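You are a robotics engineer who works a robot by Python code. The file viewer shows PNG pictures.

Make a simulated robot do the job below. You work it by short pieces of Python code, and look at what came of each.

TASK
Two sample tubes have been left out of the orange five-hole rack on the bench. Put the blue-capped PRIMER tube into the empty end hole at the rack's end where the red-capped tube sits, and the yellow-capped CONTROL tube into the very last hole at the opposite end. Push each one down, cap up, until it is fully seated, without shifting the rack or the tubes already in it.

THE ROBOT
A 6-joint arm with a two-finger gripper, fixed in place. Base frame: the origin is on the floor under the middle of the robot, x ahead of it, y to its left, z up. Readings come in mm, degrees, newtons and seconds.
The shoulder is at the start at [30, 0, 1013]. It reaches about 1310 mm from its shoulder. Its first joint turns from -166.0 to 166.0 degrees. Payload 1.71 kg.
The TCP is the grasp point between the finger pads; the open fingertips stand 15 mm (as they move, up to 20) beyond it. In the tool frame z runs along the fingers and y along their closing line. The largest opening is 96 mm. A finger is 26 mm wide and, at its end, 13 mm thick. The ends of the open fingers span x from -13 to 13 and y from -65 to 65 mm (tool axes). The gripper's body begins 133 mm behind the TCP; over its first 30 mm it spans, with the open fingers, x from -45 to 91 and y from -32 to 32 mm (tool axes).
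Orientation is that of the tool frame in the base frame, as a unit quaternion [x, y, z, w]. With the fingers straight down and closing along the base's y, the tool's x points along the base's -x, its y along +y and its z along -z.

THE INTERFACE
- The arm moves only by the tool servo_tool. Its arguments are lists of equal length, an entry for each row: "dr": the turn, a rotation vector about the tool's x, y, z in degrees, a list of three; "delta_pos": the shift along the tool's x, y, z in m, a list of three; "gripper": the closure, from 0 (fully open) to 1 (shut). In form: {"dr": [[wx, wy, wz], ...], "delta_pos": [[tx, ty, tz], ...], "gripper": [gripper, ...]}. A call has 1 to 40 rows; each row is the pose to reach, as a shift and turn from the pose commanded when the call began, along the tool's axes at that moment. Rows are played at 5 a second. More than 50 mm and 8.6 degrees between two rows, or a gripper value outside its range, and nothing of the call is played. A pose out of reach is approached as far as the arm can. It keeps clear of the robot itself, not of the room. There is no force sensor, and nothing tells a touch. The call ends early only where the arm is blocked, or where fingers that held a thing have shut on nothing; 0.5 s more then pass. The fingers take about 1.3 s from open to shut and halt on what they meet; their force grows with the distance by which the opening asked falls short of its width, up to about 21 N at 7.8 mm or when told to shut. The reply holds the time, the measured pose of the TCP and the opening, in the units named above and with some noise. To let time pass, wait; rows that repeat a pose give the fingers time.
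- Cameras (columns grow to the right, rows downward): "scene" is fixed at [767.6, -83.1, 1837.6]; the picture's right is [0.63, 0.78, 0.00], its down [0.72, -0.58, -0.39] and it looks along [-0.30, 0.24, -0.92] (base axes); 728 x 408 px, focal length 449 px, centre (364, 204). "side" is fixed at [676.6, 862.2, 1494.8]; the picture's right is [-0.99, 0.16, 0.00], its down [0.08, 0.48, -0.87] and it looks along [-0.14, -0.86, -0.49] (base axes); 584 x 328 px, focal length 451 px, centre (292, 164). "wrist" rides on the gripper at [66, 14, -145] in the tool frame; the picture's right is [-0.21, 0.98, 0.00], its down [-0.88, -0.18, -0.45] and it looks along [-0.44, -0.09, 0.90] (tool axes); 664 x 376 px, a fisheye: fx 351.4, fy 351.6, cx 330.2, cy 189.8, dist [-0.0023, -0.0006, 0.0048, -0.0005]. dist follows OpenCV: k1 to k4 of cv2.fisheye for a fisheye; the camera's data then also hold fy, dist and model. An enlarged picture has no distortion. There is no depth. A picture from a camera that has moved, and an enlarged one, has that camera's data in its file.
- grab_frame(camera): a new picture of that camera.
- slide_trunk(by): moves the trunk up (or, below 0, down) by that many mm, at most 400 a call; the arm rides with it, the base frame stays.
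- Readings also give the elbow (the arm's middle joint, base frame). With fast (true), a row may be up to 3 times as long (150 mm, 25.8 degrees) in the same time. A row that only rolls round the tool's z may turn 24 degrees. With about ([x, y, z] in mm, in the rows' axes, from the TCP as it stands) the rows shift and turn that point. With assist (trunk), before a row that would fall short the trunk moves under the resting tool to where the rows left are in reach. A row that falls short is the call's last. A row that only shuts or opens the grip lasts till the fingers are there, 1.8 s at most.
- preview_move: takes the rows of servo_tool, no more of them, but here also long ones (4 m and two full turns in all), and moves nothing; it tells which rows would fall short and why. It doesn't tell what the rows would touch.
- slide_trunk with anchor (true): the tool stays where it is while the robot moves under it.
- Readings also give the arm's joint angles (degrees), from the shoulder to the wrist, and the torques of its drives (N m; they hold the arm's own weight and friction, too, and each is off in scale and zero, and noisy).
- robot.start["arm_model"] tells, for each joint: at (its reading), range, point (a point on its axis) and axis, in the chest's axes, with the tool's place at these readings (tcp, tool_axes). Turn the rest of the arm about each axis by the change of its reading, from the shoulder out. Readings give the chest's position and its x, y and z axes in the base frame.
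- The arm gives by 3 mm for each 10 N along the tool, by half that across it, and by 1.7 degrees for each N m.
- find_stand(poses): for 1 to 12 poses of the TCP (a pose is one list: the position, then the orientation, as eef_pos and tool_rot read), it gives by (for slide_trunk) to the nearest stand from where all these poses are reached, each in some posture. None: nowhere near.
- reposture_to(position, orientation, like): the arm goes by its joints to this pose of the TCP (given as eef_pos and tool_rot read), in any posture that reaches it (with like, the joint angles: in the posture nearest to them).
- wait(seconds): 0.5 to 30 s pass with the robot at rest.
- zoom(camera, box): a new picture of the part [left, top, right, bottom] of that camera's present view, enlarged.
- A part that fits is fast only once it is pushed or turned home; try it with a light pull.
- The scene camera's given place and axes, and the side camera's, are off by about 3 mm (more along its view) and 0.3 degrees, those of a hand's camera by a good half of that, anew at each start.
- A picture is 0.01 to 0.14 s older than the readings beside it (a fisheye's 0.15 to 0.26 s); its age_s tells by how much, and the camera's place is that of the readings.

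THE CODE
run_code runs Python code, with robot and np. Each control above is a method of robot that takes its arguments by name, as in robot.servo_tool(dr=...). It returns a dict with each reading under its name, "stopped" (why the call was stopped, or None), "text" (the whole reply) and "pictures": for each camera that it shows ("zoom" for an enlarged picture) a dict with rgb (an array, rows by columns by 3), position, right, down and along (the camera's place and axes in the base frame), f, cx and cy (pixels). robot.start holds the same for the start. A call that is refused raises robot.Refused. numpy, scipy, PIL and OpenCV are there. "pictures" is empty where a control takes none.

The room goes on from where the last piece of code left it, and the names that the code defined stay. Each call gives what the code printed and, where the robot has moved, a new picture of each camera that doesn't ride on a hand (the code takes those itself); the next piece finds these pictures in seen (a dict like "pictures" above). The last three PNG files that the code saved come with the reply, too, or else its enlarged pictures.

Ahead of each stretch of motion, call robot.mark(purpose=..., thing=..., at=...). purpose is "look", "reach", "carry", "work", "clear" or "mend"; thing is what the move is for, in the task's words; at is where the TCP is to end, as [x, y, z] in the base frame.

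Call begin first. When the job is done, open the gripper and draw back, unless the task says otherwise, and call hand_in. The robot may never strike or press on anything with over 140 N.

Request:
begin()

```text
The code runs in /workdir/runs/start0.
clock: 0.0
eef_pos: [374.8, 335.8, 1218.7]
tool_rot: [0.0, 1.0, 0.001, -0.001]
finger_gap: 96.0
joint angles: [-46.1, -10.9, 0.0, 93.3, -0.5, 89.4, 46.0]
joint torques: [0.52, -7.63, 0.88, -15.59, 0.04, 0.09, -0.07]
elbow: [-36.7, -69.0, 1504.5]
trunk travel left (down, up): [-180.0, 210.0]
chest position: [15.6, 0.5, 1011.7]
chest axes: [[0.9999, 0.0001, -0.0155], [-0.0001, 1.0, 0.0], [0.0155, 0.0001, 0.9999]]
at 0 s; pictures: scene, side
```

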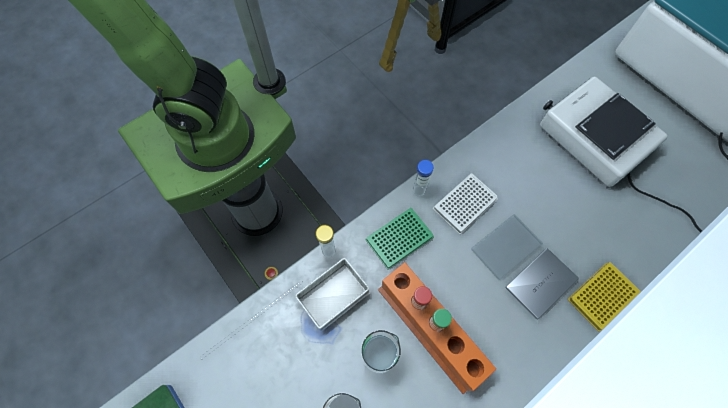

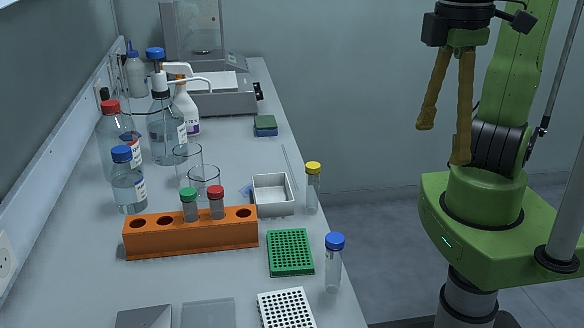

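```python
from PIL import Image
print(robot.start.keys())
print(robot.start['arm_model'])
for c,p in robot.start['pictures'].items():
    print(c,{k:v for k,v in p.items() if k!='rgb'})
def Z(cam,box,name):
    r=robot.zoom(camera=cam,box=box)
    p=r['pictures']['zoom']
    Image.fromarray(p['rgb']).save(name+'.png')
    print(name,p['rgb'].shape,{k:v for k,v in p.items() if k!='rgb'})
    return p
z1=Z('scene',[360,250,520,400],'z1')
z2=Z('side',[110,170,280,270],'z2')
w=robot.grab_frame(camera='wrist')['pictures']['wrist']
Image.fromarray(w['rgb']).save('w.png')
print({k:v for k,v in w.items() if k!='rgb'})
```

```text
dict_keys(['stopped', 'text', 'clock', 'eef_pos', 'tool_rot', 'finger_gap', 'joint angles', 'joint torques', 'elbow', 'trunk travel left (down, up)', 'chest position', 'chest axes', 'pictures', 'arm_model'])
{'at': [-46.05, -10.91, 0.0, 93.35, -0.54, 89.37, 46.04], 'range': [[-164.0, 164.0], [-52.0, 84.0], [0.0, 0.0], [28.0, 167.0], [-164.0, 164.0], [-115.0, 115.0], [-172.0, 172.0]], 'point': [[17.0, 0.0, -177.3], [14.2, -0.1, 0.6], [-7.7, -20.5, 147.4], [-58.9, -68.1, 489.7], [260.7, 263.1, 467.8], [330.1, 335.1, 468.9], [332.0, 335.2, 403.9]], 'axis': [[0.0155, 0.0, -0.9999], [0.0, 0.0, 0.0], [0.0, 0.0, 0.0], [0.0, 0.0, 0.0], [0.6939, 0.72, 0.0108], [-0.7197, 0.694, -0.0206], [0.03, 0.0015, -0.9996]], 'slides': [False, False, False, False, False, False, False], 'tcp': [337.7, 335.5, 217.0], 'tool_axes': [[-0.9996, -0.0003, -0.03], [-0.0003, 1.0, 0.0014], [0.03, 0.0015, -0.9996]]}
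scene {'position': array([ 767.6,  -83.1, 1837.6]), 'right': array([0.6274, 0.7787, 0.    ]), 'down': array([ 0.7179, -0.5784, -0.3874]), 'along': array([-0.3017,  0.243 , -0.9219]), 'f': 448.7, 'cx': 364.0, 'cy': 204.0, 'age_s': 0.08}
wrist {'position': array([ 311.8,  349.2, 1364.6]), 'right': array([0.2055, 0.9786, 0.0014]), 'down': array([ 0.8773, -0.1848,  0.4428]), 'along': array([ 0.4336, -0.0897, -0.8966]), 'f': 351.4, 'cx': 330.2, 'cy': 189.8, 'fy': 351.6, 'dist': array([-0.0023, -0.0006,  0.0048, -0.0005]), 'model': 'fisheye', 'age_s': 0.2}
side {'position': array([ 676.6,  862.2, 1494.8]), 'right': array([-0.9866,  0.1634,  0.    ]), 'down': array([ 0.0797,  0.4811, -0.873 ]), 'along': array([-0.1426, -0.8613, -0.4877]), 'f': 450.6, 'cx': 292.0, 'cy': 164.0, 'age_s': 0.045}
z1 (408, 728, 3) {'position': array([ 767.6,  -83.1, 1837.6]), 'right': array([0.6274, 0.7787, 0.    ]), 'down': array([ 0.7179, -0.5784, -0.3874]), 'along': array([-0.3017,  0.243 , -0.9219]), 'f': 1220.4, 'cx': 157.3, 'cy': -125.1, 'age_s': 0.08}
z2 (328, 584, 3) {'position': array([ 676.6,  862.2, 1494.8]), 'right': array([-0.9866,  0.1634,  0.    ]), 'down': array([ 0.0797,  0.4811, -0.873 ]), 'along': array([-0.1426, -0.8613, -0.4877]), 'f': 1477.9, 'cx': 610.2, 'cy': -19.7, 'age_s': 0.045}
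{'position': array([ 311.8,  349.2, 1364.6]), 'right': array([0.2055, 0.9786, 0.0014]), 'down': array([ 0.8773, -0.1848,  0.4428]), 'along': array([ 0.4336, -0.0897, -0.8966]), 'f': 351.4, 'cx': 330.2, 'cy': 189.8, 'fy': 351.6, 'dist': array([-0.0023, -0.0006,  0.0048, -0.0005]), 'model': 'fisheye', 'age_s': 0.2}
at 0 s; pictures: z1.png, z2.png, w.png
```

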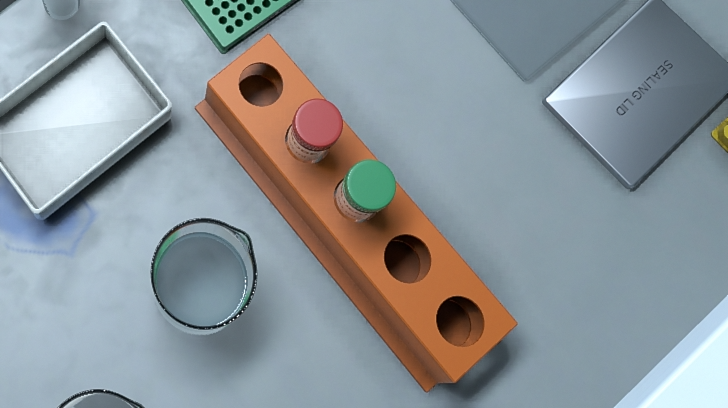

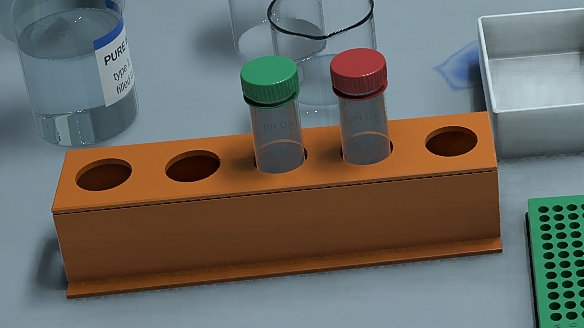

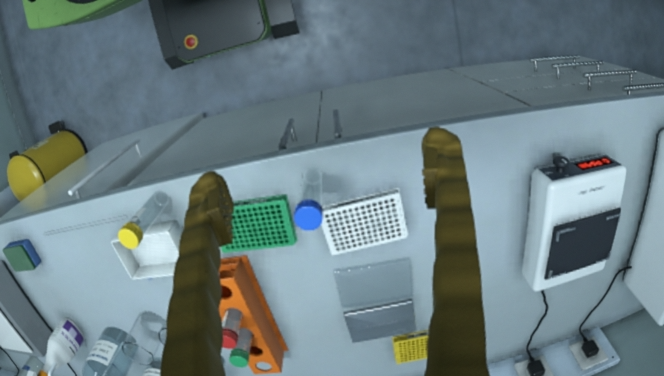

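```python
zb1=Z('scene',[390,150,460,210],'zb1')
zb2=Z('side',[300,225,370,300],'zb2')
zy1=Z('scene',[290,215,360,275],'zy1')
zy2=Z('side',[280,152,350,222],'zy2')
im=Image.new('RGB',(728+584,816))
im.paste(Image.fromarray(zb1['rgb']),(0,0));im.paste(Image.fromarray(zb2['rgb']),(728,0))
im.paste(Image.fromarray(zy1['rgb']),(0,408));im.paste(Image.fromarray(zy2['rgb']),(728,408))
import os
for n in ['zb1','zb2','zy1','zy2']: os.remove(n+'.png')
im.save('m.png')
```

```text
zb1 (408, 728, 3) {'position': array([ 767.6,  -83.1, 1837.6]), 'right': array([0.6274, 0.7787, 0.    ]), 'down': array([ 0.7179, -0.5784, -0.3874]), 'along': array([-0.3017,  0.243 , -0.9219]), 'f': 3051.0, 'cx': -50.8, 'cy': 367.2, 'age_s': 0.08}
zb2 (328, 584, 3) {'position': array([ 676.6,  862.2, 1494.8]), 'right': array([-0.9866,  0.1634,  0.    ]), 'down': array([ 0.0797,  0.4811, -0.873 ]), 'along': array([-0.1426, -0.8613, -0.4877]), 'f': 1970.6, 'cx': 103.9, 'cy': -266.8, 'age_s': 0.045}
zy1 (408, 728, 3) {'position': array([ 767.6,  -83.1, 1837.6]), 'right': array([0.6274, 0.7787, 0.    ]), 'down': array([ 0.7179, -0.5784, -0.3874]), 'along': array([-0.3017,  0.243 , -0.9219]), 'f': 3051.0, 'cx': 629.2, 'cy': -74.8, 'age_s': 0.08}
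zy2 (328, 584, 3) {'position': array([ 676.6,  862.2, 1494.8]), 'right': array([-0.9866,  0.1634,  0.    ]), 'down': array([ 0.0797,  0.4811, -0.873 ]), 'along': array([-0.1426, -0.8613, -0.4877]), 'f': 2111.3, 'cx': 184.2, 'cy': 56.2, 'age_s': 0.045}
at 0 s; pictures: m.png
```

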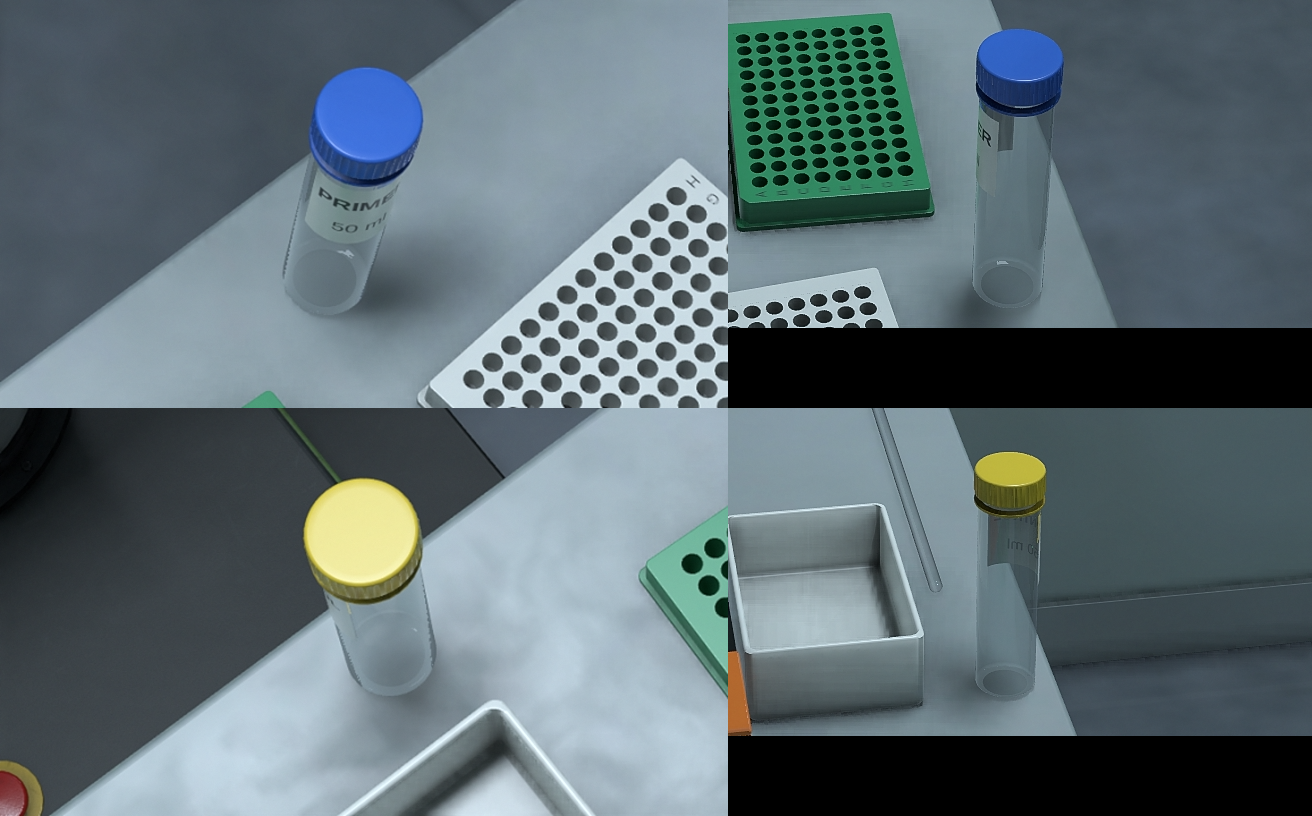

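```python
import cv2
def ray(p,u,v):
    if p.get('model')=='fisheye':
        K=np.array([[p['f'],0,p['cx']],[0,p['fy'],p['cy']],[0,0,1]])
        x,y=cv2.fisheye.undistortPoints(np.array([[[u,v]]],float),K,np.array(p['dist']))[0,0]
    else:
        x=(u-p['cx'])/p['f'];y=(v-p['cy'])/p['f']
    d=x*p['right']+y*p['down']+p['along']
    return np.array(p['position'],float),d/np.linalg.norm(d)
def tri(*obs):
    A=np.zeros((3,3));b=np.zeros(3);rs=[ray(*o) for o in obs]
    for o,d in rs:
        M=np.eye(3)-np.outer(d,d);A+=M;b+=M@o
    X=np.linalg.solve(A,b)
    return X.round(1),[round(float(np.linalg.norm(np.cross(X-o,d))),1) for o,d in rs]
def onz(p,u,v,z):
    o,d=ray(p,u,v);return o+d*(z-o[2])/d[2]
def proj(p,X):
    X=np.asarray(X,float)-p['position']
    x,y,z=X@p['right'],X@p['down'],X@p['along']
    if p.get('model')=='fisheye':
        r=np.hypot(x,y);t=np.arctan2(r,z);k=p['dist']
        td=t*(1+k[0]*t**2+k[1]*t**4+k[2]*t**6+k[3]*t**8)
        return np.stack([p['cx']+p['f']*td*x/r,p['cy']+p['fy']*td*y/r],-1)
    return np.stack([p['cx']+p['f']*x/z,p['cy']+p['f']*y/z],-1)
print('blue top',tri((zb1,369,115),(zb2,1020-728,54)))
print('blue foot',tri((zb1,323,281),(zb2,1007-728,284)))
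print('yel top',tri((zy1,361,531-408),(zy2,1010-728,468-408)))
print('yel foot',tri((zy1,392,655-408),(zy2,1005-728,681-408)))
print('red',tri((z1,318,122),(z2,358,62)))
print('green',tri((z1,371,184),(z2,269,70)))
print('h1',tri((z1,260.5,84),(z2,451,141)))
print('h4',tri((z1,407.5,258.5),(z2,193,165.5)))
print('h5',tri((z1,460,321),(z2,104,174)))
print('c',tri((z1,269,34),(z2,497,168)),tri((z1,517,324),(z2,52,211)),tri((z1,208,82),(z2,488,112)),tri((z1,454,382),(z2,67,151)))
print(tri((zb1,369,115),(zb2,1020-728,54),(w,308,215)))
print(tri((zy1,361,531-408),(zy2,1010-728,468-408),(w,128,238)))
zw1=Z('wrist',[260,160,360,240],'zw1')
zw2=Z('wrist',[200,250,320,376],'zw2')
zw3=Z('wrist',[100,180,200,260],'zw3')
```

```text
blue top (array([ 511.2,  283.6, 1018.9]), [3.5, 3.5])
blue foot (array([511.1, 282.9, 898.8]), [3.8, 3.8])
yel top (array([ 496.8,   35.5, 1019.7]), [2.7, 2.7])
yel foot (array([496.9,  35.3, 900.7]), [3.1, 3.1])
red (array([ 705.3,  102.8, 1022.8]), [2.2, 2.2])
green (array([ 757.4,  102.7, 1022.6]), [2.2, 2.2])
h1 (array([653.6, 103.2, 959.5]), [2.4, 2.4])
h4 (array([809.7, 102.5, 959.3]), [2.2, 2.2])
h5 (array([861.7, 102.2, 959.2]), [2.0, 2.0])
c (array([628.3, 133.1, 957.3]), [2.8, 2.8]) (array([887.6, 131.3, 957.1]), [1.9, 1.9]) (array([628.1,  74.5, 958.9]), [2.6, 2.6]) (array([887.2,  72.6, 958.1]), [1.5, 1.5])
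(array([ 509.5,  283. , 1016.6]), [4.7, 3.1, 2.7])
(array([ 495.5,   34.1, 1018.9]), [3.9, 1.8, 2.3])
zw1 (664, 664, 3) {'position': array([ 311.8,  349.2, 1364.6]), 'right': array([0.2055, 0.9786, 0.0014]), 'down': array([ 0.8773, -0.1848,  0.4428]), 'along': array([ 0.4336, -0.0897, -0.8966]), 'f': 2293.6, 'cx': 467.1, 'cy': 263.7, 'age_s': 0.2}
zw2 (664, 664, 3) {'position': array([ 311.8,  349.2, 1364.6]), 'right': array([0.2055, 0.9786, 0.0014]), 'down': array([ 0.8773, -0.1848,  0.4428]), 'along': array([ 0.4336, -0.0897, -0.8966]), 'f': 1489.2, 'cx': 676.2, 'cy': -257.7, 'age_s': 0.2}
zw3 (664, 664, 3) {'position': array([ 311.8,  349.2, 1364.6]), 'right': array([0.2055, 0.9786, 0.0014]), 'down': array([ 0.8773, -0.1848,  0.4428]), 'along': array([ 0.4336, -0.0897, -0.8966]), 'f': 1688.9, 'cx': 1320.3, 'cy': 158.3, 'age_s': 0.2}
at 0 s; pictures: zw1.png, zw2.png, zw3.png
```

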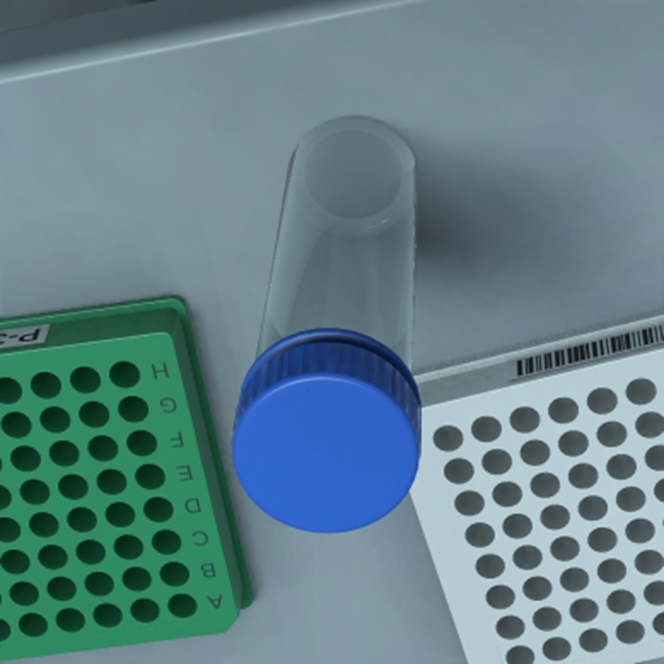

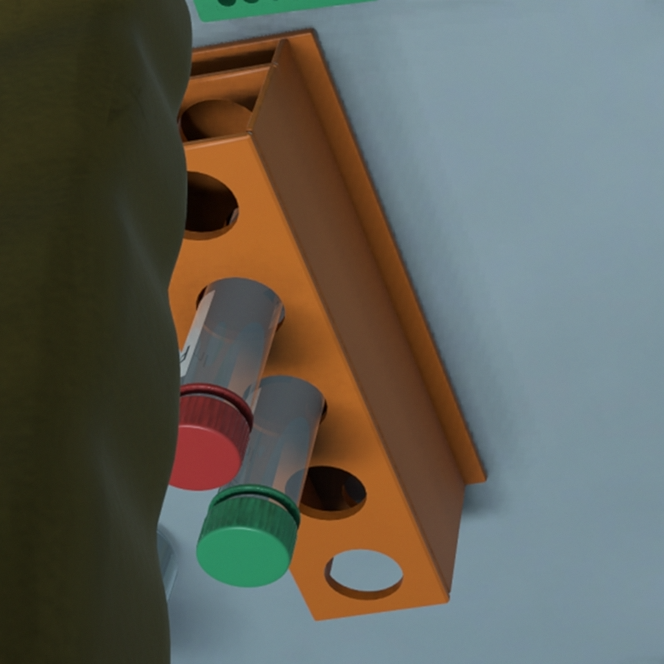

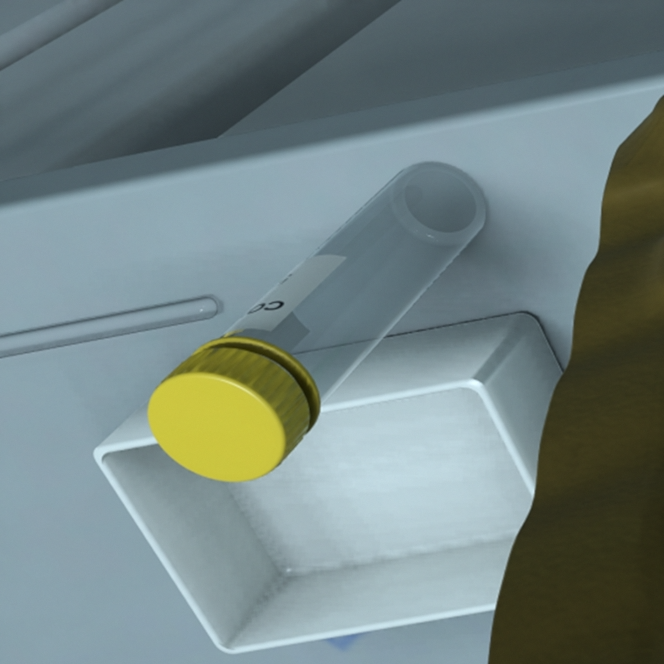

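```python
s1=Z('side',[0,0,200,112],'s1')
s2=Z('side',[380,0,584,180],'s2')
s3=Z('scene',[480,200,728,408],'s3')
```

```text
s1 (328, 584, 3) {'position': array([ 676.6,  862.2, 1494.8]), 'right': array([-0.9866,  0.1634,  0.    ]), 'down': array([ 0.0797,  0.4811, -0.873 ]), 'along': array([-0.1426, -0.8613, -0.4877]), 'f': 1315.7, 'cx': 852.6, 'cy': 478.9, 'age_s': 0.045}
s2 (328, 584, 3) {'position': array([ 676.6,  862.2, 1494.8]), 'right': array([-0.9866,  0.1634,  0.    ]), 'down': array([ 0.0797,  0.4811, -0.873 ]), 'along': array([-0.1426, -0.8613, -0.4877]), 'f': 821.1, 'cx': 51.9, 'cy': 298.8, 'age_s': 0.045}
s3 (408, 728, 3) {'position': array([ 767.6,  -83.1, 1837.6]), 'right': array([0.6274, 0.7787, 0.    ]), 'down': array([ 0.7179, -0.5784, -0.3874]), 'along': array([-0.3017,  0.243 , -0.9219]), 'f': 880.1, 'cx': 14.0, 'cy': 7.8, 'age_s': 0.08}
at 0 s; pictures: s1.png, s2.png, s3.png
```

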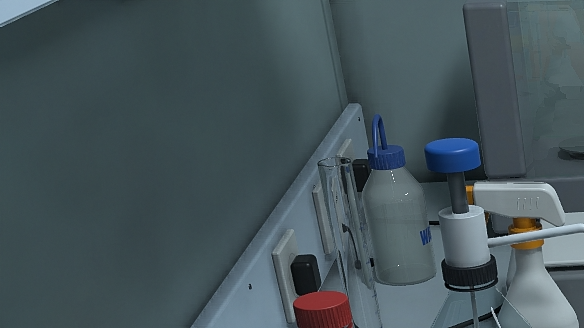

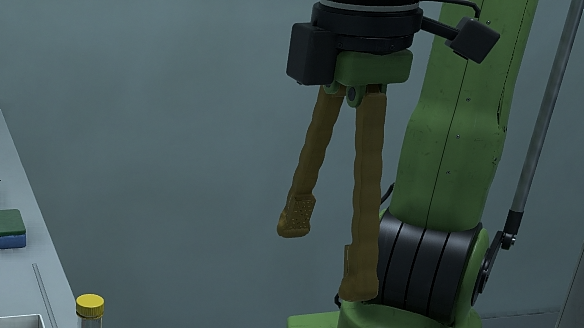

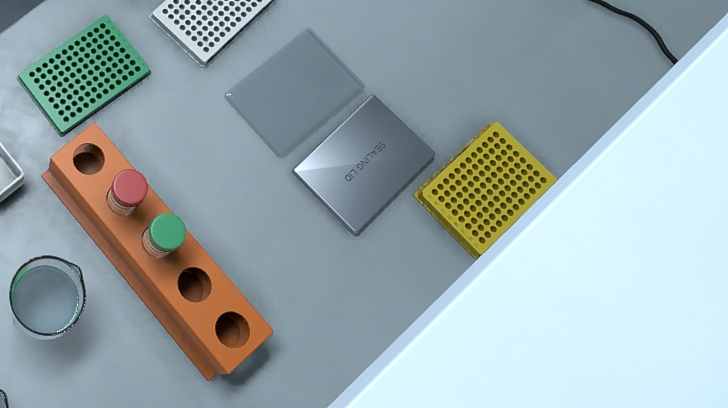

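```python
def plane(p,a,b):
    o,d1=ray(p,*a);_,d2=ray(p,*b);n=np.cross(d1,d2);n/=np.linalg.norm(n);return n,n@o
n1,c1=plane(s3,(328,408),(728,12));n2,c2=plane(s1,(0,27),(68,0));n3,c3=plane(s3,(345,408),(728,36))
print(n1,n2,n3)
for y in (0,100,300,400):
    A=np.array([[n1[0],n1[2]],[n2[0],n2[2]]]);b=np.array([c1-n1[1]*y,c2-n2[1]*y]);xz=np.linalg.solve(A,b)
    print(y,xz,(c3-n3[1]*y-n3[0]*xz[0])/n3[2])
s4=Z('side',[0,0,60,34],'s4')
r1=Z('scene',[375,255,445,323],'r1')
r2=Z('scene',[435,325,505,393],'r2')
```

```text
[ 0.97543617 -0.00237158  0.22026949] [-0.32273727  0.02319496 -0.94620434] [ 0.97360106 -0.01320883  0.22787389]
0 [ 864.45372286 1409.58998171] 1428.6052179765413
100 [ 864.11738862 1412.15606942] 1435.8387710408724
300 [ 863.44472013 1417.28824482] 1450.305877169533
400 [ 863.10838589 1419.85433252] 1457.5394302338634
s4 (328, 584, 3) {'position': array([ 676.6,  862.2, 1494.8]), 'right': array([-0.9866,  0.1634,  0.    ]), 'down': array([ 0.0797,  0.4811, -0.873 ]), 'along': array([-0.1426, -0.8613, -0.4877]), 'f': 4346.8, 'cx': 2816.9, 'cy': 1582.1, 'age_s': 0.045}
r1 (408, 728, 3) {'position': array([ 767.6,  -83.1, 1837.6]), 'right': array([0.6274, 0.7787, 0.    ]), 'down': array([ 0.7179, -0.5784, -0.3874]), 'along': array([-0.3017,  0.243 , -0.9219]), 'f': 2692.0, 'cx': 88.0, 'cy': -306.0, 'age_s': 0.08}
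r2 (408, 728, 3) {'position': array([ 767.6,  -83.1, 1837.6]), 'right': array([0.6274, 0.7787, 0.    ]), 'down': array([ 0.7179, -0.5784, -0.3874]), 'along': array([-0.3017,  0.243 , -0.9219]), 'f': 2692.0, 'cx': -272.0, 'cy': -726.0, 'age_s': 0.08}
at 0 s; pictures: s4.png, r1.png, r2.png
```

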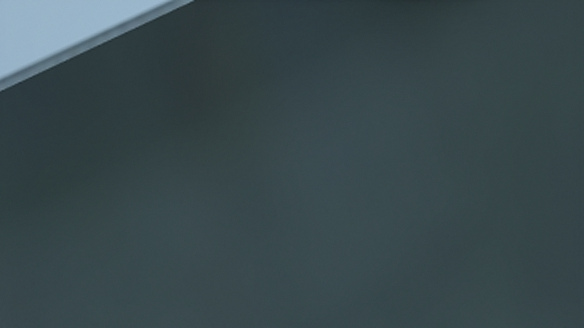

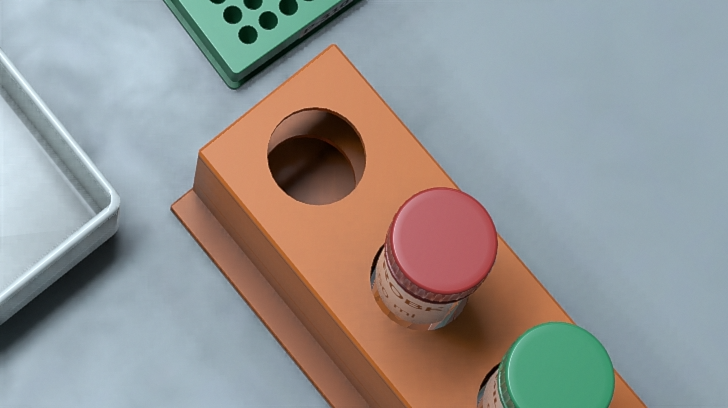

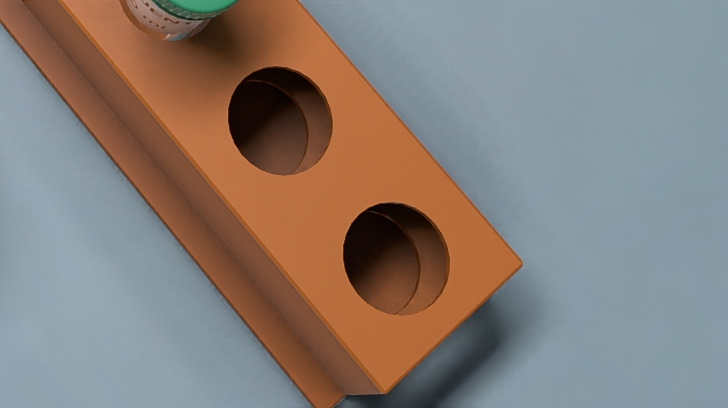

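```python
for i in range(4):
    r=robot.grab_frame(camera='wrist')
    print({k:v for k,v in r.items() if k not in('pictures','text')}, r['pictures']['wrist']['position'],r['pictures']['wrist']['along'])
from scipy.optimize import least_squares
from scipy.ndimage import map_coordinates, gaussian_filter
from scipy.spatial.transform import Rotation as R, Slerp
def ZZ(cam,box):
    return robot.zoom(camera=cam,box=[int(round(b)) for b in box])['pictures']['zoom']
FULL={c:robot.start['pictures'][c] for c in('scene','side')}
SZ={'scene':(728,408),'side':(584,328),'wrist':(664,376)}
def Zat(cam,X,h):
    p=FULL[cam] if cam!='wrist' else robot.grab_frame(camera='wrist')['pictures']['wrist']
    u,v=proj(p,X);W,H=SZ[cam]
    u=min(max(u,h),W-h);v=min(max(v,h),H-h)
    return ZZ(cam,[u-h,v-h,u+h,v+h])
def circ(C,r,a):
    return np.array(C,float)+r*np.stack([np.cos(a),np.sin(a),0*a],-1)
def save(ps,name,cols=2):
    ims=[p['rgb'] if isinstance(p,dict) else p for p in ps]
    W=max(i.shape[1] for i in ims);H=max(i.shape[0] for i in ims)
    rows=(len(ims)+cols-1)//cols
    o=np.zeros((H*rows,W*cols,3),np.uint8)
    for k,i in enumerate(ims): o[(k//cols)*H:(k//cols)*H+i.shape[0],(k%cols)*W:(k%cols)*W+i.shape[1]]=i
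    Image.fromarray(o).save(name+'.png')
q1=Zat('side',[660,103,950],30);q2=Zat('side',[845,103,945],30)
q3=Zat('side',[730,103,1000],28)
q4=Zat('side',[375,335,1220],45)
save([q1,q2,q3,q4],'m')
```

```text
{'stopped': None, 'taken': ''} [ 311.8  349.2 1364.6] [ 0.4336 -0.0897 -0.8966]
{'stopped': None, 'taken': ''} [ 311.8  349.2 1364.6] [ 0.4336 -0.0897 -0.8966]
{'stopped': None, 'taken': ''} [ 311.8  349.2 1364.6] [ 0.4336 -0.0897 -0.8966]
{'stopped': None, 'taken': ''} [ 311.8  349.2 1364.6] [ 0.4336 -0.0897 -0.8966]
at 0 s; pictures: m.png
```

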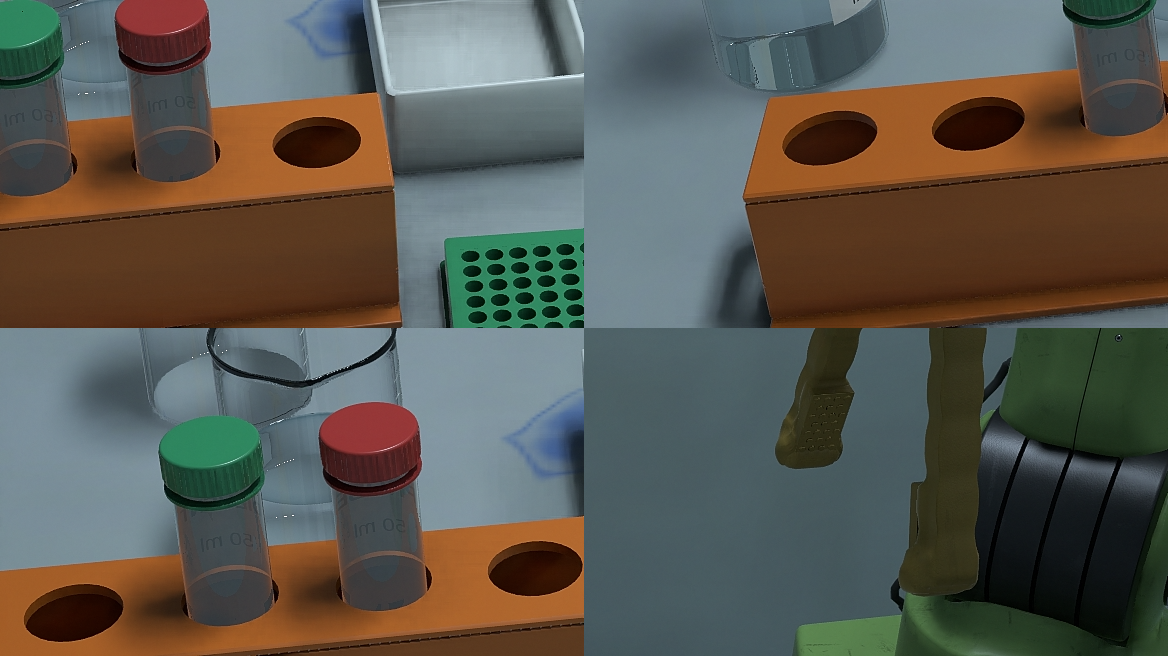

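```python
def fitcirc(p,u,v,z,r,arc=None,win=7,show=None,fixr=False):
    """fit a level circle at height z to edges; arc=(mid offset from the away direction, half width) deg"""
    C=onz(p,u,v,z);g=gaussian_filter(p['rgb'].astype(float),(1,1,0))
    aw=np.arctan2(*(C-p['position'])[[1,0]])
    a=np.linspace(0,2*np.pi,120,endpoint=False) if arc is None else aw+np.radians(np.linspace(arc[0]-arc[1],arc[0]+arc[1],90))
    for it,wn in enumerate((win,4,3)):
        P=proj(p,circ(C,r,a));T=proj(p,circ(C,r,a+.01))-P;N=np.stack([T[:,1],-T[:,0]],1);N/=np.linalg.norm(N,axis=1)[:,None]
        s=np.arange(-wn,wn+.01,.25);Q=P[:,None]+s[None,:,None]*N[:,None]
        I=np.stack([map_coordinates(g[...,c],[Q[...,1]-.5,Q[...,0]-.5],order=3,mode='nearest') for c in range(3)],-1)
        G=np.linalg.norm(np.gradient(I,axis=1),axis=2);k=G.argmax(1);E=Q[np.arange(len(a)),k]
        W=np.array([onz(p,e[0],e[1],z) for e in E])
        f=lambda x:np.hypot(W[:,0]-x[0],W[:,1]-x[1])-(r if fixr else x[2])
        o=least_squares(f,[C[0],C[1],r],loss='cauchy',f_scale=.2);C=np.array([o.x[0],o.x[1],z]);r=r if fixr else o.x[2]
    if show is not None:
        for e in proj(p,circ(C,r,a[::2])): cv2.circle(show,(int(e[0]),int(e[1])),1,(255,255,255),-1)
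    return proj(p,C),C.round(2),round(float(r),2),round(float(np.median(abs(o.fun))),2)
OBS=[] # cam, pic, name, uv
def addc(cam,p,name,u,v,z,r,arc=None,show=None,**k):
    uv,C,r,e=fitcirc(p,u,v,z,r,arc,show=show,**k);OBS.append((cam,p,name,uv));print(cam,name,uv.round(1),C,r,e)
sh={}
def S(p): return sh.setdefault(id(p),p['rgb'].copy())
A=(0,95)
addc('scene',r1,'h1',316,156,959,16.5,show=S(r1));addc('scene',r2,'h4',280,121,959,16.5,show=S(r2));addc('scene',r2,'h5',396,259,959,16.5,show=S(r2))
addc('side',q1,'h1',317,142,959,16.5,show=S(q1));addc('side',q2,'h4',978-584,123,959,16.5,show=S(q2));addc('side',q2,'h5',830-584,138,959,16.5,show=S(q2))
addc('wrist',zw2,'h5',364,574,959,16.5,show=S(zw2),win=3)
addc('scene',zb1,'blue',369,116,1018,17,A,S(zb1));addc('side',zb2,'blue',292,56,1018,17,A,S(zb2));addc('wrist',zw1,'blue',325,452,1018,17,A,S(zw1))
addc('scene',zy1,'yel',361,124,1018,17,A,S(zy1));addc('side',zy2,'yel',282,62,1018,17,A,S(zy2));addc('wrist',zw3,'yel',217,426,1018,17,A,S(zw3))
addc('scene',r1,'red',444,241,1022,17,A,S(r1));addc('side',q3,'red',369,425-328,1022,17,A,S(q3))
addc('scene',z1,'green',371,184,1022,17,A,S(z1));addc('side',q3,'green',210,439-328,1022,17,A,S(q3));addc('wrist',zw2,'green',244,555,1022,17,A,S(zw2))
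OBS+=[('scene',r1,'c1',(334,44)),('side',q1,'c1',(393,186)),('wrist',zw2,'c1',(249,133)),
('scene',r1,'c2',(199,152)),('side',q1,'c2',(380,93)),
('scene',r2,'c3',(523,264)),('side',q2,'c3',(744-584,197)),('wrist',zw2,'c3',(449,602)),
('scene',r2,'c4',(386,394)),('side',q2,'c4',(768-584,98)),('wrist',zw2,'c4',(315,620))]
def corr(p,x):
    M=np.stack([p['right'],p['down'],p['along']],1);q=dict(p)
    q['position']=p['position']+M@x[:3];M2=M@R.from_rotvec(np.radians(x[3:])).as_matrix()
    q['right'],q['down'],q['along']=M2.T;return q
CAMS=['scene','side','wrist']
PRI=np.array([[2.5,2.5,4,.25,.25,.25]]*2+[[1.4,1.4,2.2,.15,.15,.15]])
def bundle(extra=None):
    names=sorted({o[2] for o in OBS});X0=[tri(*[(o[1],*o[3]) for o in OBS if o[2]==n])[0] for n in names]
    views=sorted({tuple(o[1]['position']) for o in OBS if o[0]=='wrist'});nv=len(views)
    def f(x):
        c=x[:18].reshape(3,6);vv=x[18:18+6*nv].reshape(nv,6);X=dict(zip(names,x[18+6*nv:].reshape(-1,3)));res=[(c/PRI).ravel(),(vv/[.2,.2,.2,.06,.06,.06]).ravel()]
        for cam,p,n,uv in OBS:
            cc=c[CAMS.index(cam)]+(vv[views.index(tuple(p['position']))] if cam=='wrist' else 0)
            res.append((proj(corr(p,cc),X[n])-uv)/(0.7 if n[0]=='h' else 1.5))
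        res.append(np.array([X['h1'][2]-X['h5'][2],X['h4'][2]-X['h5'][2],X['blue'][2]-X['yel'][2],X['red'][2]-X['green'][2]])/.2)
        if extra: res.append(extra(c,X))
        return np.concatenate(res)
    o=least_squares(f,np.concatenate([np.zeros(18+6*nv),np.ravel(X0)]),loss='soft_l1',f_scale=2)
    sd=np.sqrt(np.diag(np.linalg.inv(o.jac.T@o.jac)))
    c=o.x[:18].reshape(3,6);X=dict(zip(names,o.x[18+6*nv:].reshape(-1,3)))
    print(c.round(2),'rms',np.sqrt(np.mean(o.fun**2)).round(2),'max',abs(o.fun).max().round(2))
    for n,s in zip(names,sd[18+6*nv:].reshape(-1,3)): print(n,X[n].round(1),s.round(1))
    return dict(zip(CAMS,c)),X
CC,X=bundle()
save([S(r1),S(r2),S(q1),S(q2),S(zb1),S(zb2)],'m');save([S(zw1),S(zw2)],'m2')
```

```text
scene h1 [316.4 156. ] [656.27 103.46 959.  ] 16.31 0.05
scene h4 [280.2 120.7] [812.05 102.84 959.  ] 16.3 0.04
scene h5 [396.3 258.7] [863.98 102.6  959.  ] 16.31 0.04
side h1 [316.6 142.2] [651.01 102.07 959.  ] 16.37 0.04
side h4 [394.3 123.4] [807.61 102.4  959.  ] 16.37 0.04
side h5 [246.  137.7] [859.76 102.49 959.  ] 16.38 0.04
wrist h5 [363.9 574.9] [862.17 100.37 959.  ] 16.44 0.06
scene blue [369.  115.1] [ 514.65  283.44 1018.  ] 16.27 0.03
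side blue [292.3  55.2] [ 507.19  281.96 1018.  ] 16.18 0.04
wrist blue [325.9 454.1] [ 510.83  282.54 1018.  ] 16.42 0.03
scene yel [361.3 124.6] [ 499.49   35.33 1018.  ] 16.29 0.02
side yel [282.3  60.9] [ 493.24   31.85 1018.  ] 16.14 0.05
wrist yel [216.7 428.4] [ 496.16   31.05 1018.  ] 16.34 0.04
scene red [445.4 240.3] [ 708.33  103.63 1022.  ] 15.89 0.12
side red [368.3  99.9] [ 703.3   101.78 1022.  ] 16.19 0.06
scene green [371.7 184. ] [ 759.9   103.52 1022.  ] 15.84 0.04
side green [209. 114.] [ 755.5   101.96 1022.  ] 16.29 0.05
wrist green [243.1 557.4] [ 758.79  100.31 1022.  ] 16.27 0.06
[[-0.92 -1.31 -2.5   0.2  -0.12 -0.08]
 [-1.13 -0.13  2.25  0.02 -0.    0.1 ]
 [ 0.38 -0.15  0.74 -0.06  0.08 -0.03]] rms 0.29 max 0.78
blue [ 509.7  284.1 1020.8] [1.6 1.5 2.6]
c1 [626.4 133.5 959.8] [2.  1.9 2.9]
c2 [626.2  74.5 960.8] [2.  2.1 3. ]
c3 [885.2 132.8 960.5] [2.8 2.1 3. ]
c4 [885.5  73.9 960.7] [2.8 2.2 3.1]
green [ 755.9  103.8 1024.5] [2.3 2.  2.7]
h1 [652.  103.8 961.4] [2. 2. 3.]
h4 [807.9 103.5 961.3] [2.5 2.1 3. ]
h5 [859.8 103.4 961.3] [2.7 2.1 3. ]
red [ 704.1  104.  1024.5] [2.1 2.  2.7]
yel [ 495.3   35.3 1020.8] [1.7 2.1 2.6]
at 0 s; pictures: m.png, m2.png
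```

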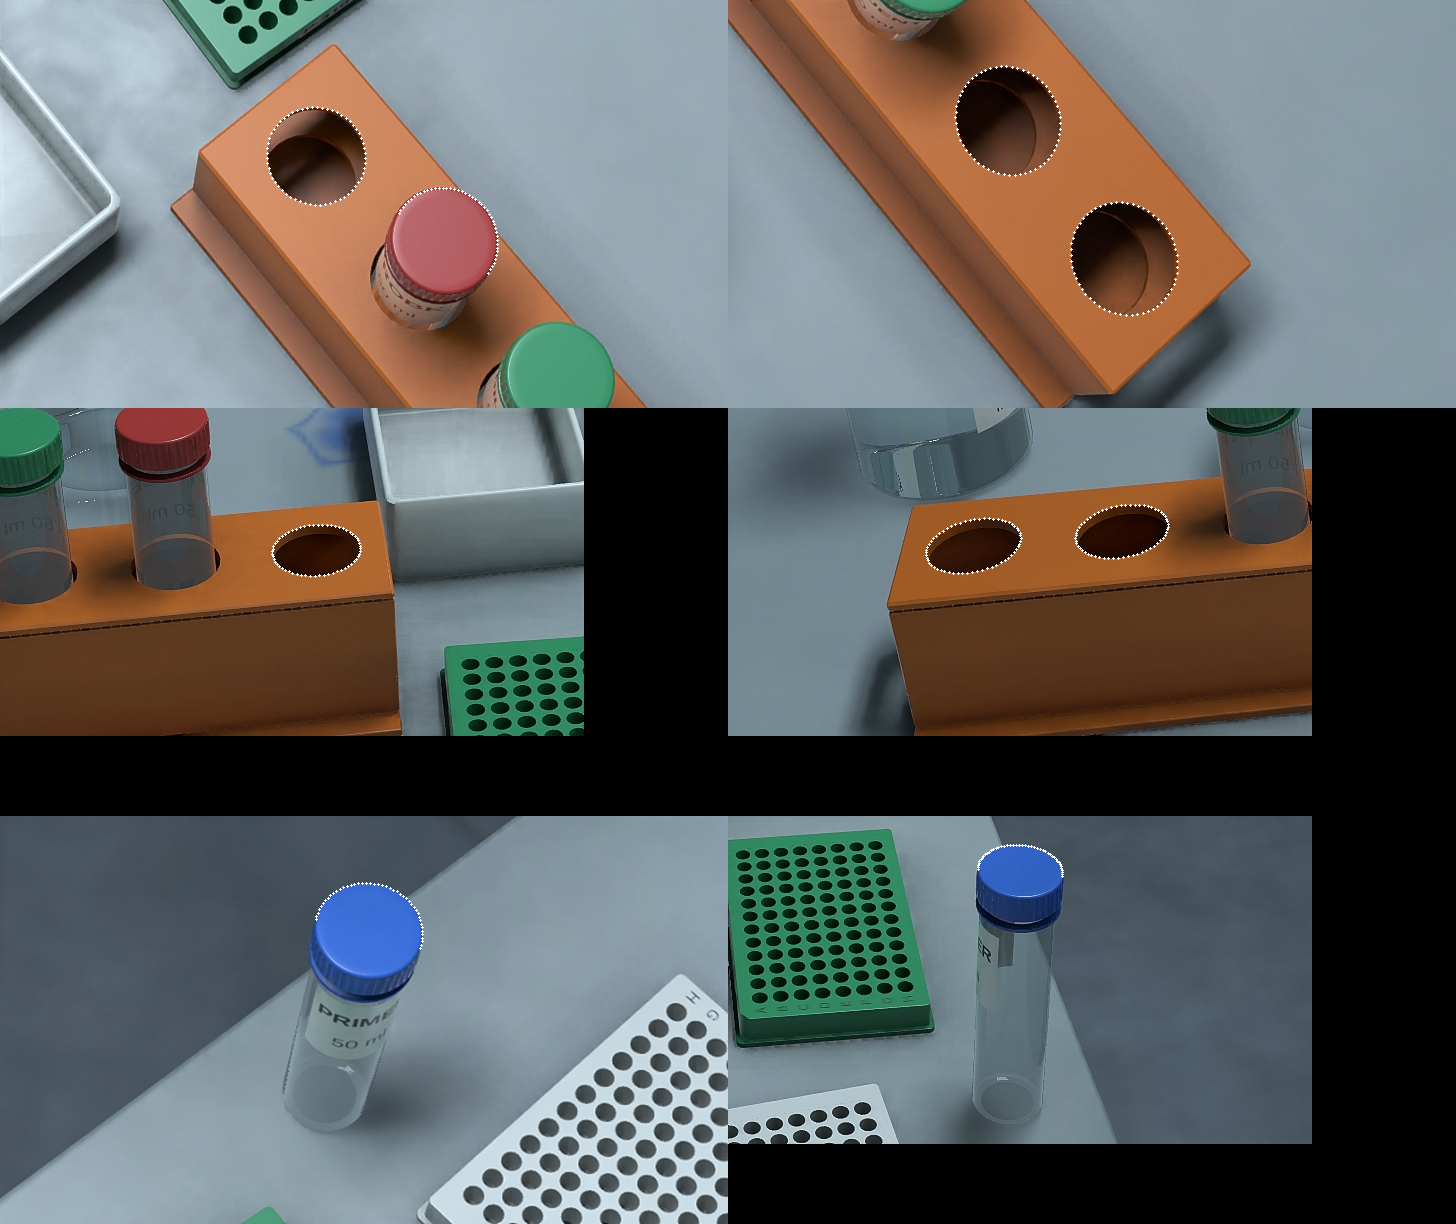

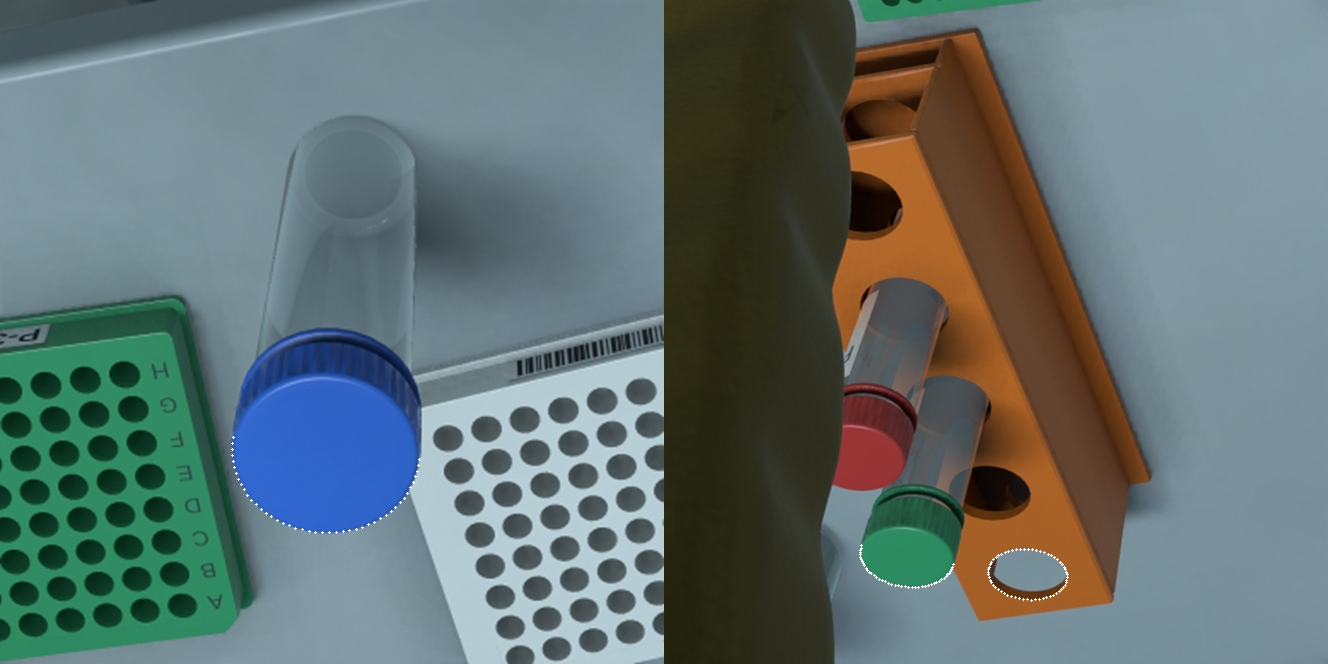

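```python
DOWN=R.from_quat([0,1,0,0])
ST={'p':np.array(robot.start['eef_pos'],float),'R':DOWN,'g':0.0}
from scipy.interpolate import BSpline
def rows(pts,Rt=None,g=None,v=190,nmin=3,gspan=(0,1)):
    P=np.array([ST['p']]+[np.array(q,float) for q in pts]);k=min(2,len(P)-1)
    kn=np.r_[[0]*k,np.linspace(0,1,len(P)-k+1),[1]*k];Cv=BSpline(kn,P,k)(np.linspace(0,1,400))
    L=np.r_[0,np.cumsum(np.linalg.norm(np.diff(Cv,axis=0),axis=1))]
    Rt=ST['R'] if Rt is None else Rt;g=ST['g'] if g is None else g
    rv=(ST['R'].inv()*Rt).as_rotvec(degrees=True)
    n=int(max(nmin,np.ceil(L[-1]*1.5/(v*.2)),np.ceil(np.linalg.norm(rv)*1.5/7)))
    t=np.arange(1,n+1)/n;s=3*t*t-2*t**3
    W=np.stack([np.interp(s*L[-1],L,Cv[:,i]) for i in range(3)],1)
    gs=np.clip((t-gspan[0])/(gspan[1]-gspan[0]),0,1)
    a=dict(dr=(s[:,None]*rv).tolist(),delta_pos=(ST['R'].inv().apply(W-ST['p'])/1000).tolist(),gripper=(ST['g']+(g-ST['g'])*gs).tolist())
    return a,W,Rt,g
def rep(r):
    e=(R.from_quat(r['tool_rot'])*ST['R'].inv()).as_rotvec(degrees=True)
    print('stopped',r['stopped'],'t',r['clock'],'pos',r['eef_pos'],'cmd',ST['p'].round(1),'roterr',e.round(2),'gap',r['finger_gap'])
    print('  q',r['joint angles'],'tau',r['joint torques'],'elbow',r['elbow'],'chest',r['chest position'])
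def go(pts,**k):
    a,W,Rt,g=rows(pts,**k);r=robot.servo_tool(**a);ST.update(p=W[-1].copy(),R=Rt,g=g);rep(r);return r
def grip(g):
    r=robot.servo_tool(dr=[[0,0,0]],delta_pos=[[0,0,0]],gripper=[g]);ST['g']=g;rep(r);return r
qd=[0,1,0,0]
print(robot.find_stand(poses=[[510,284,1011]+qd,[652,104,1100]+qd,[652,104,1010]+qd,[495,35,1011]+qd,[860,103,1100]+qd,[860,103,1010]+qd])['text'])
tgt=[509.7,284.1,1060]
a=rows([[509.7,284.1,1130],tgt],g=0.3)[0]
print(robot.preview_move(**a)['text'])
robot.mark(purpose='reach',thing='blue-capped PRIMER tube',at=[509.7,284.1,1011])
r=go([[509.7,284.1,1130],tgt],g=0.3)
print(r['pictures'].keys())
w1=robot.grab_frame(camera='wrist')['pictures']['wrist']
a1=Zat('wrist',X['blue'],60)
save([w1,a1],'m')
```

```text
by: 200.0
every row is in reach
stopped None t 3.0 pos [508.5, 283.0, 1060.2] cmd [ 509.7  284.1 1060. ] roterr [0.23 0.23 0.  ] gap 67.0
  q [-31.7, 2.4, 0.0, 114.5, -0.2, 89.4, 31.6] tau [-0.02, -12.98, 1.11, -14.48, -0.04, 0.1, -0.05] elbow [47.3, 9.4, 1513.9] chest [15.8, 0.5, 1011.7]
dict_keys([])
at 3 s; pictures: scene, side, m.png
```

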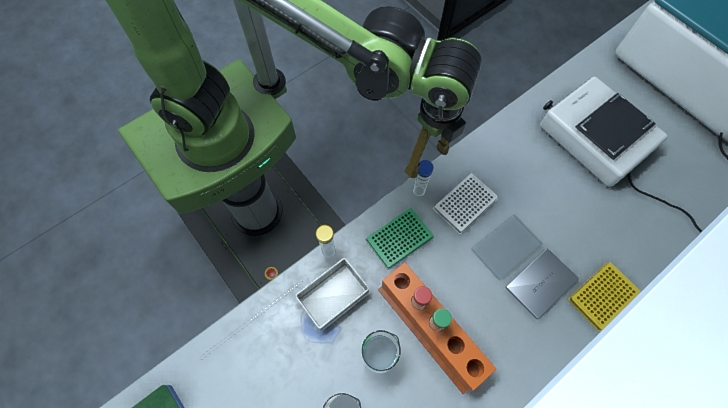

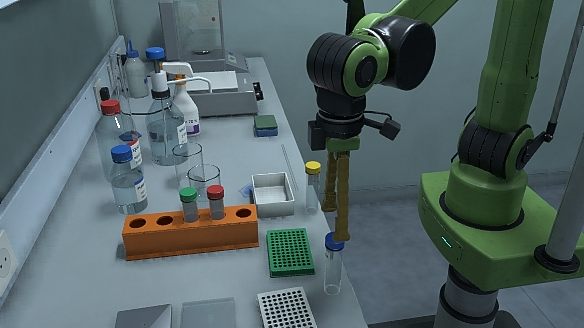

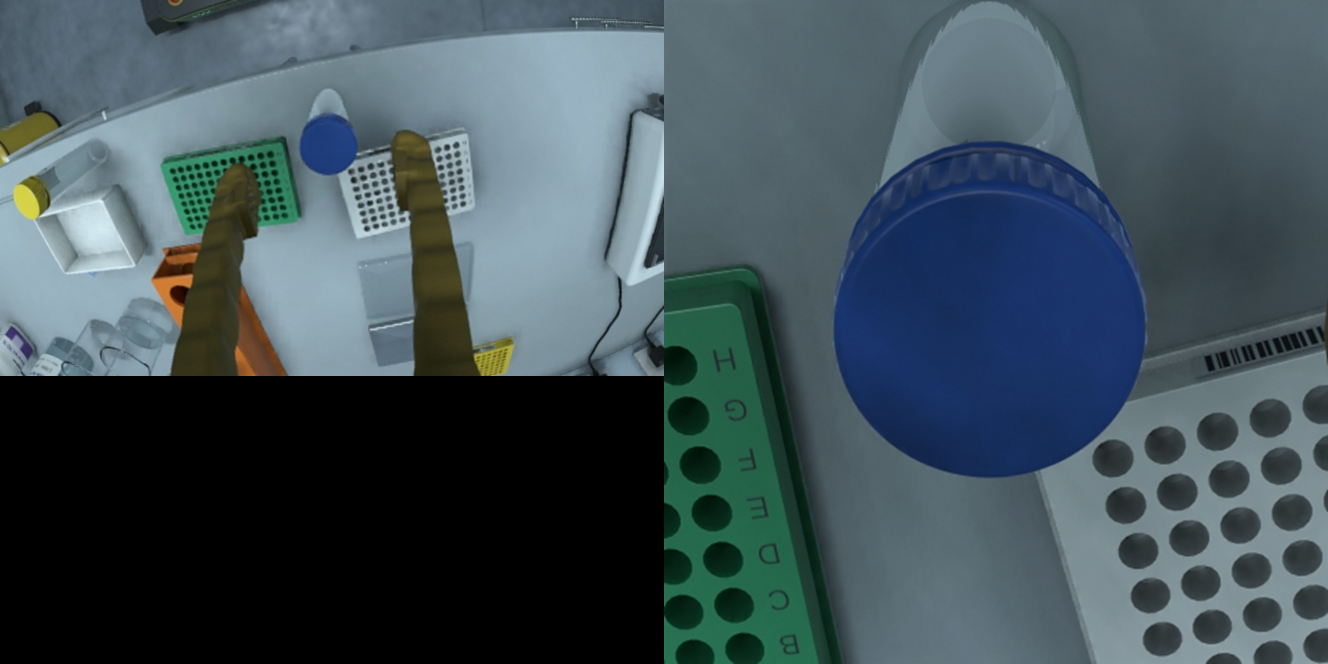

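```python
def tilt(d): return R.from_euler('y',-d,degrees=True)*DOWN
print(tilt(15).apply([0,0,1]))
for P in ([510,284,1011],[652,104,1100],[652,104,1008],[495,35,1011],[860,103,1100],[860,103,1008],[780,90,1160]):
    print(P,[robot.find_stand(poses=[P+tilt(d).as_quat().tolist()])['text'] for d in (0,10,15,20,30)])
p=robot.preview_move(**{k:v[-1:] for k,v in rows([[860,103,1010]])[0].items()});print(p['text'])
u=proj(corr(a1,CC['wrist']),X['blue']);print(u)
addc('wrist',a1,'blue',326,332,1020,16.3,A,S(a1),win=10)
a2=Zat('wrist',X['yel'],35);a3=Zat('wrist',X['h1'],55)
b1=Zat('side',[510,284,1300],85);b2=Zat('side',[510,284,1045],40)
save([a2,a3],'m');save([b1,b2],'m2')
```

```text
[ 0.25881905  0.         -0.96592583]
[510, 284, 1011] ['by: 0.0', 'by: 0.0', 'by: 0.0', 'by: 0.0', 'by: 0.0']
[652, 104, 1100] ['by: 0.0', 'by: 0.0', 'by: 0.0', 'by: 0.0', 'by: 0.0']
[652, 104, 1008] ['by: 0.0', 'by: 0.0', 'by: 0.0', 'by: 0.0', 'by: 0.0']
[495, 35, 1011] ['by: 0.0', 'by: 0.0', 'by: 0.0', 'by: 0.0', 'by: 0.0']
[860, 103, 1100] ['by: 200.0', 'by: 100.0', 'by: 0.0', 'by: 0.0', 'by: 0.0']
[860, 103, 1008] ['by: 100.0', 'by: 0.0', 'by: 0.0', 'by: 0.0', 'by: 0.0']
[780, 90, 1160] ['by: 0.0', 'by: 0.0', 'by: 0.0', 'by: 0.0', 'by: 0.0']
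every row is in reach
[327.42701714 337.13081696]
wrist blue [325.5 335.5] [ 509.51  283.23 1020.  ] 16.28 0.01
at 3 s; pictures: scene, side, m.png, m2.png
```

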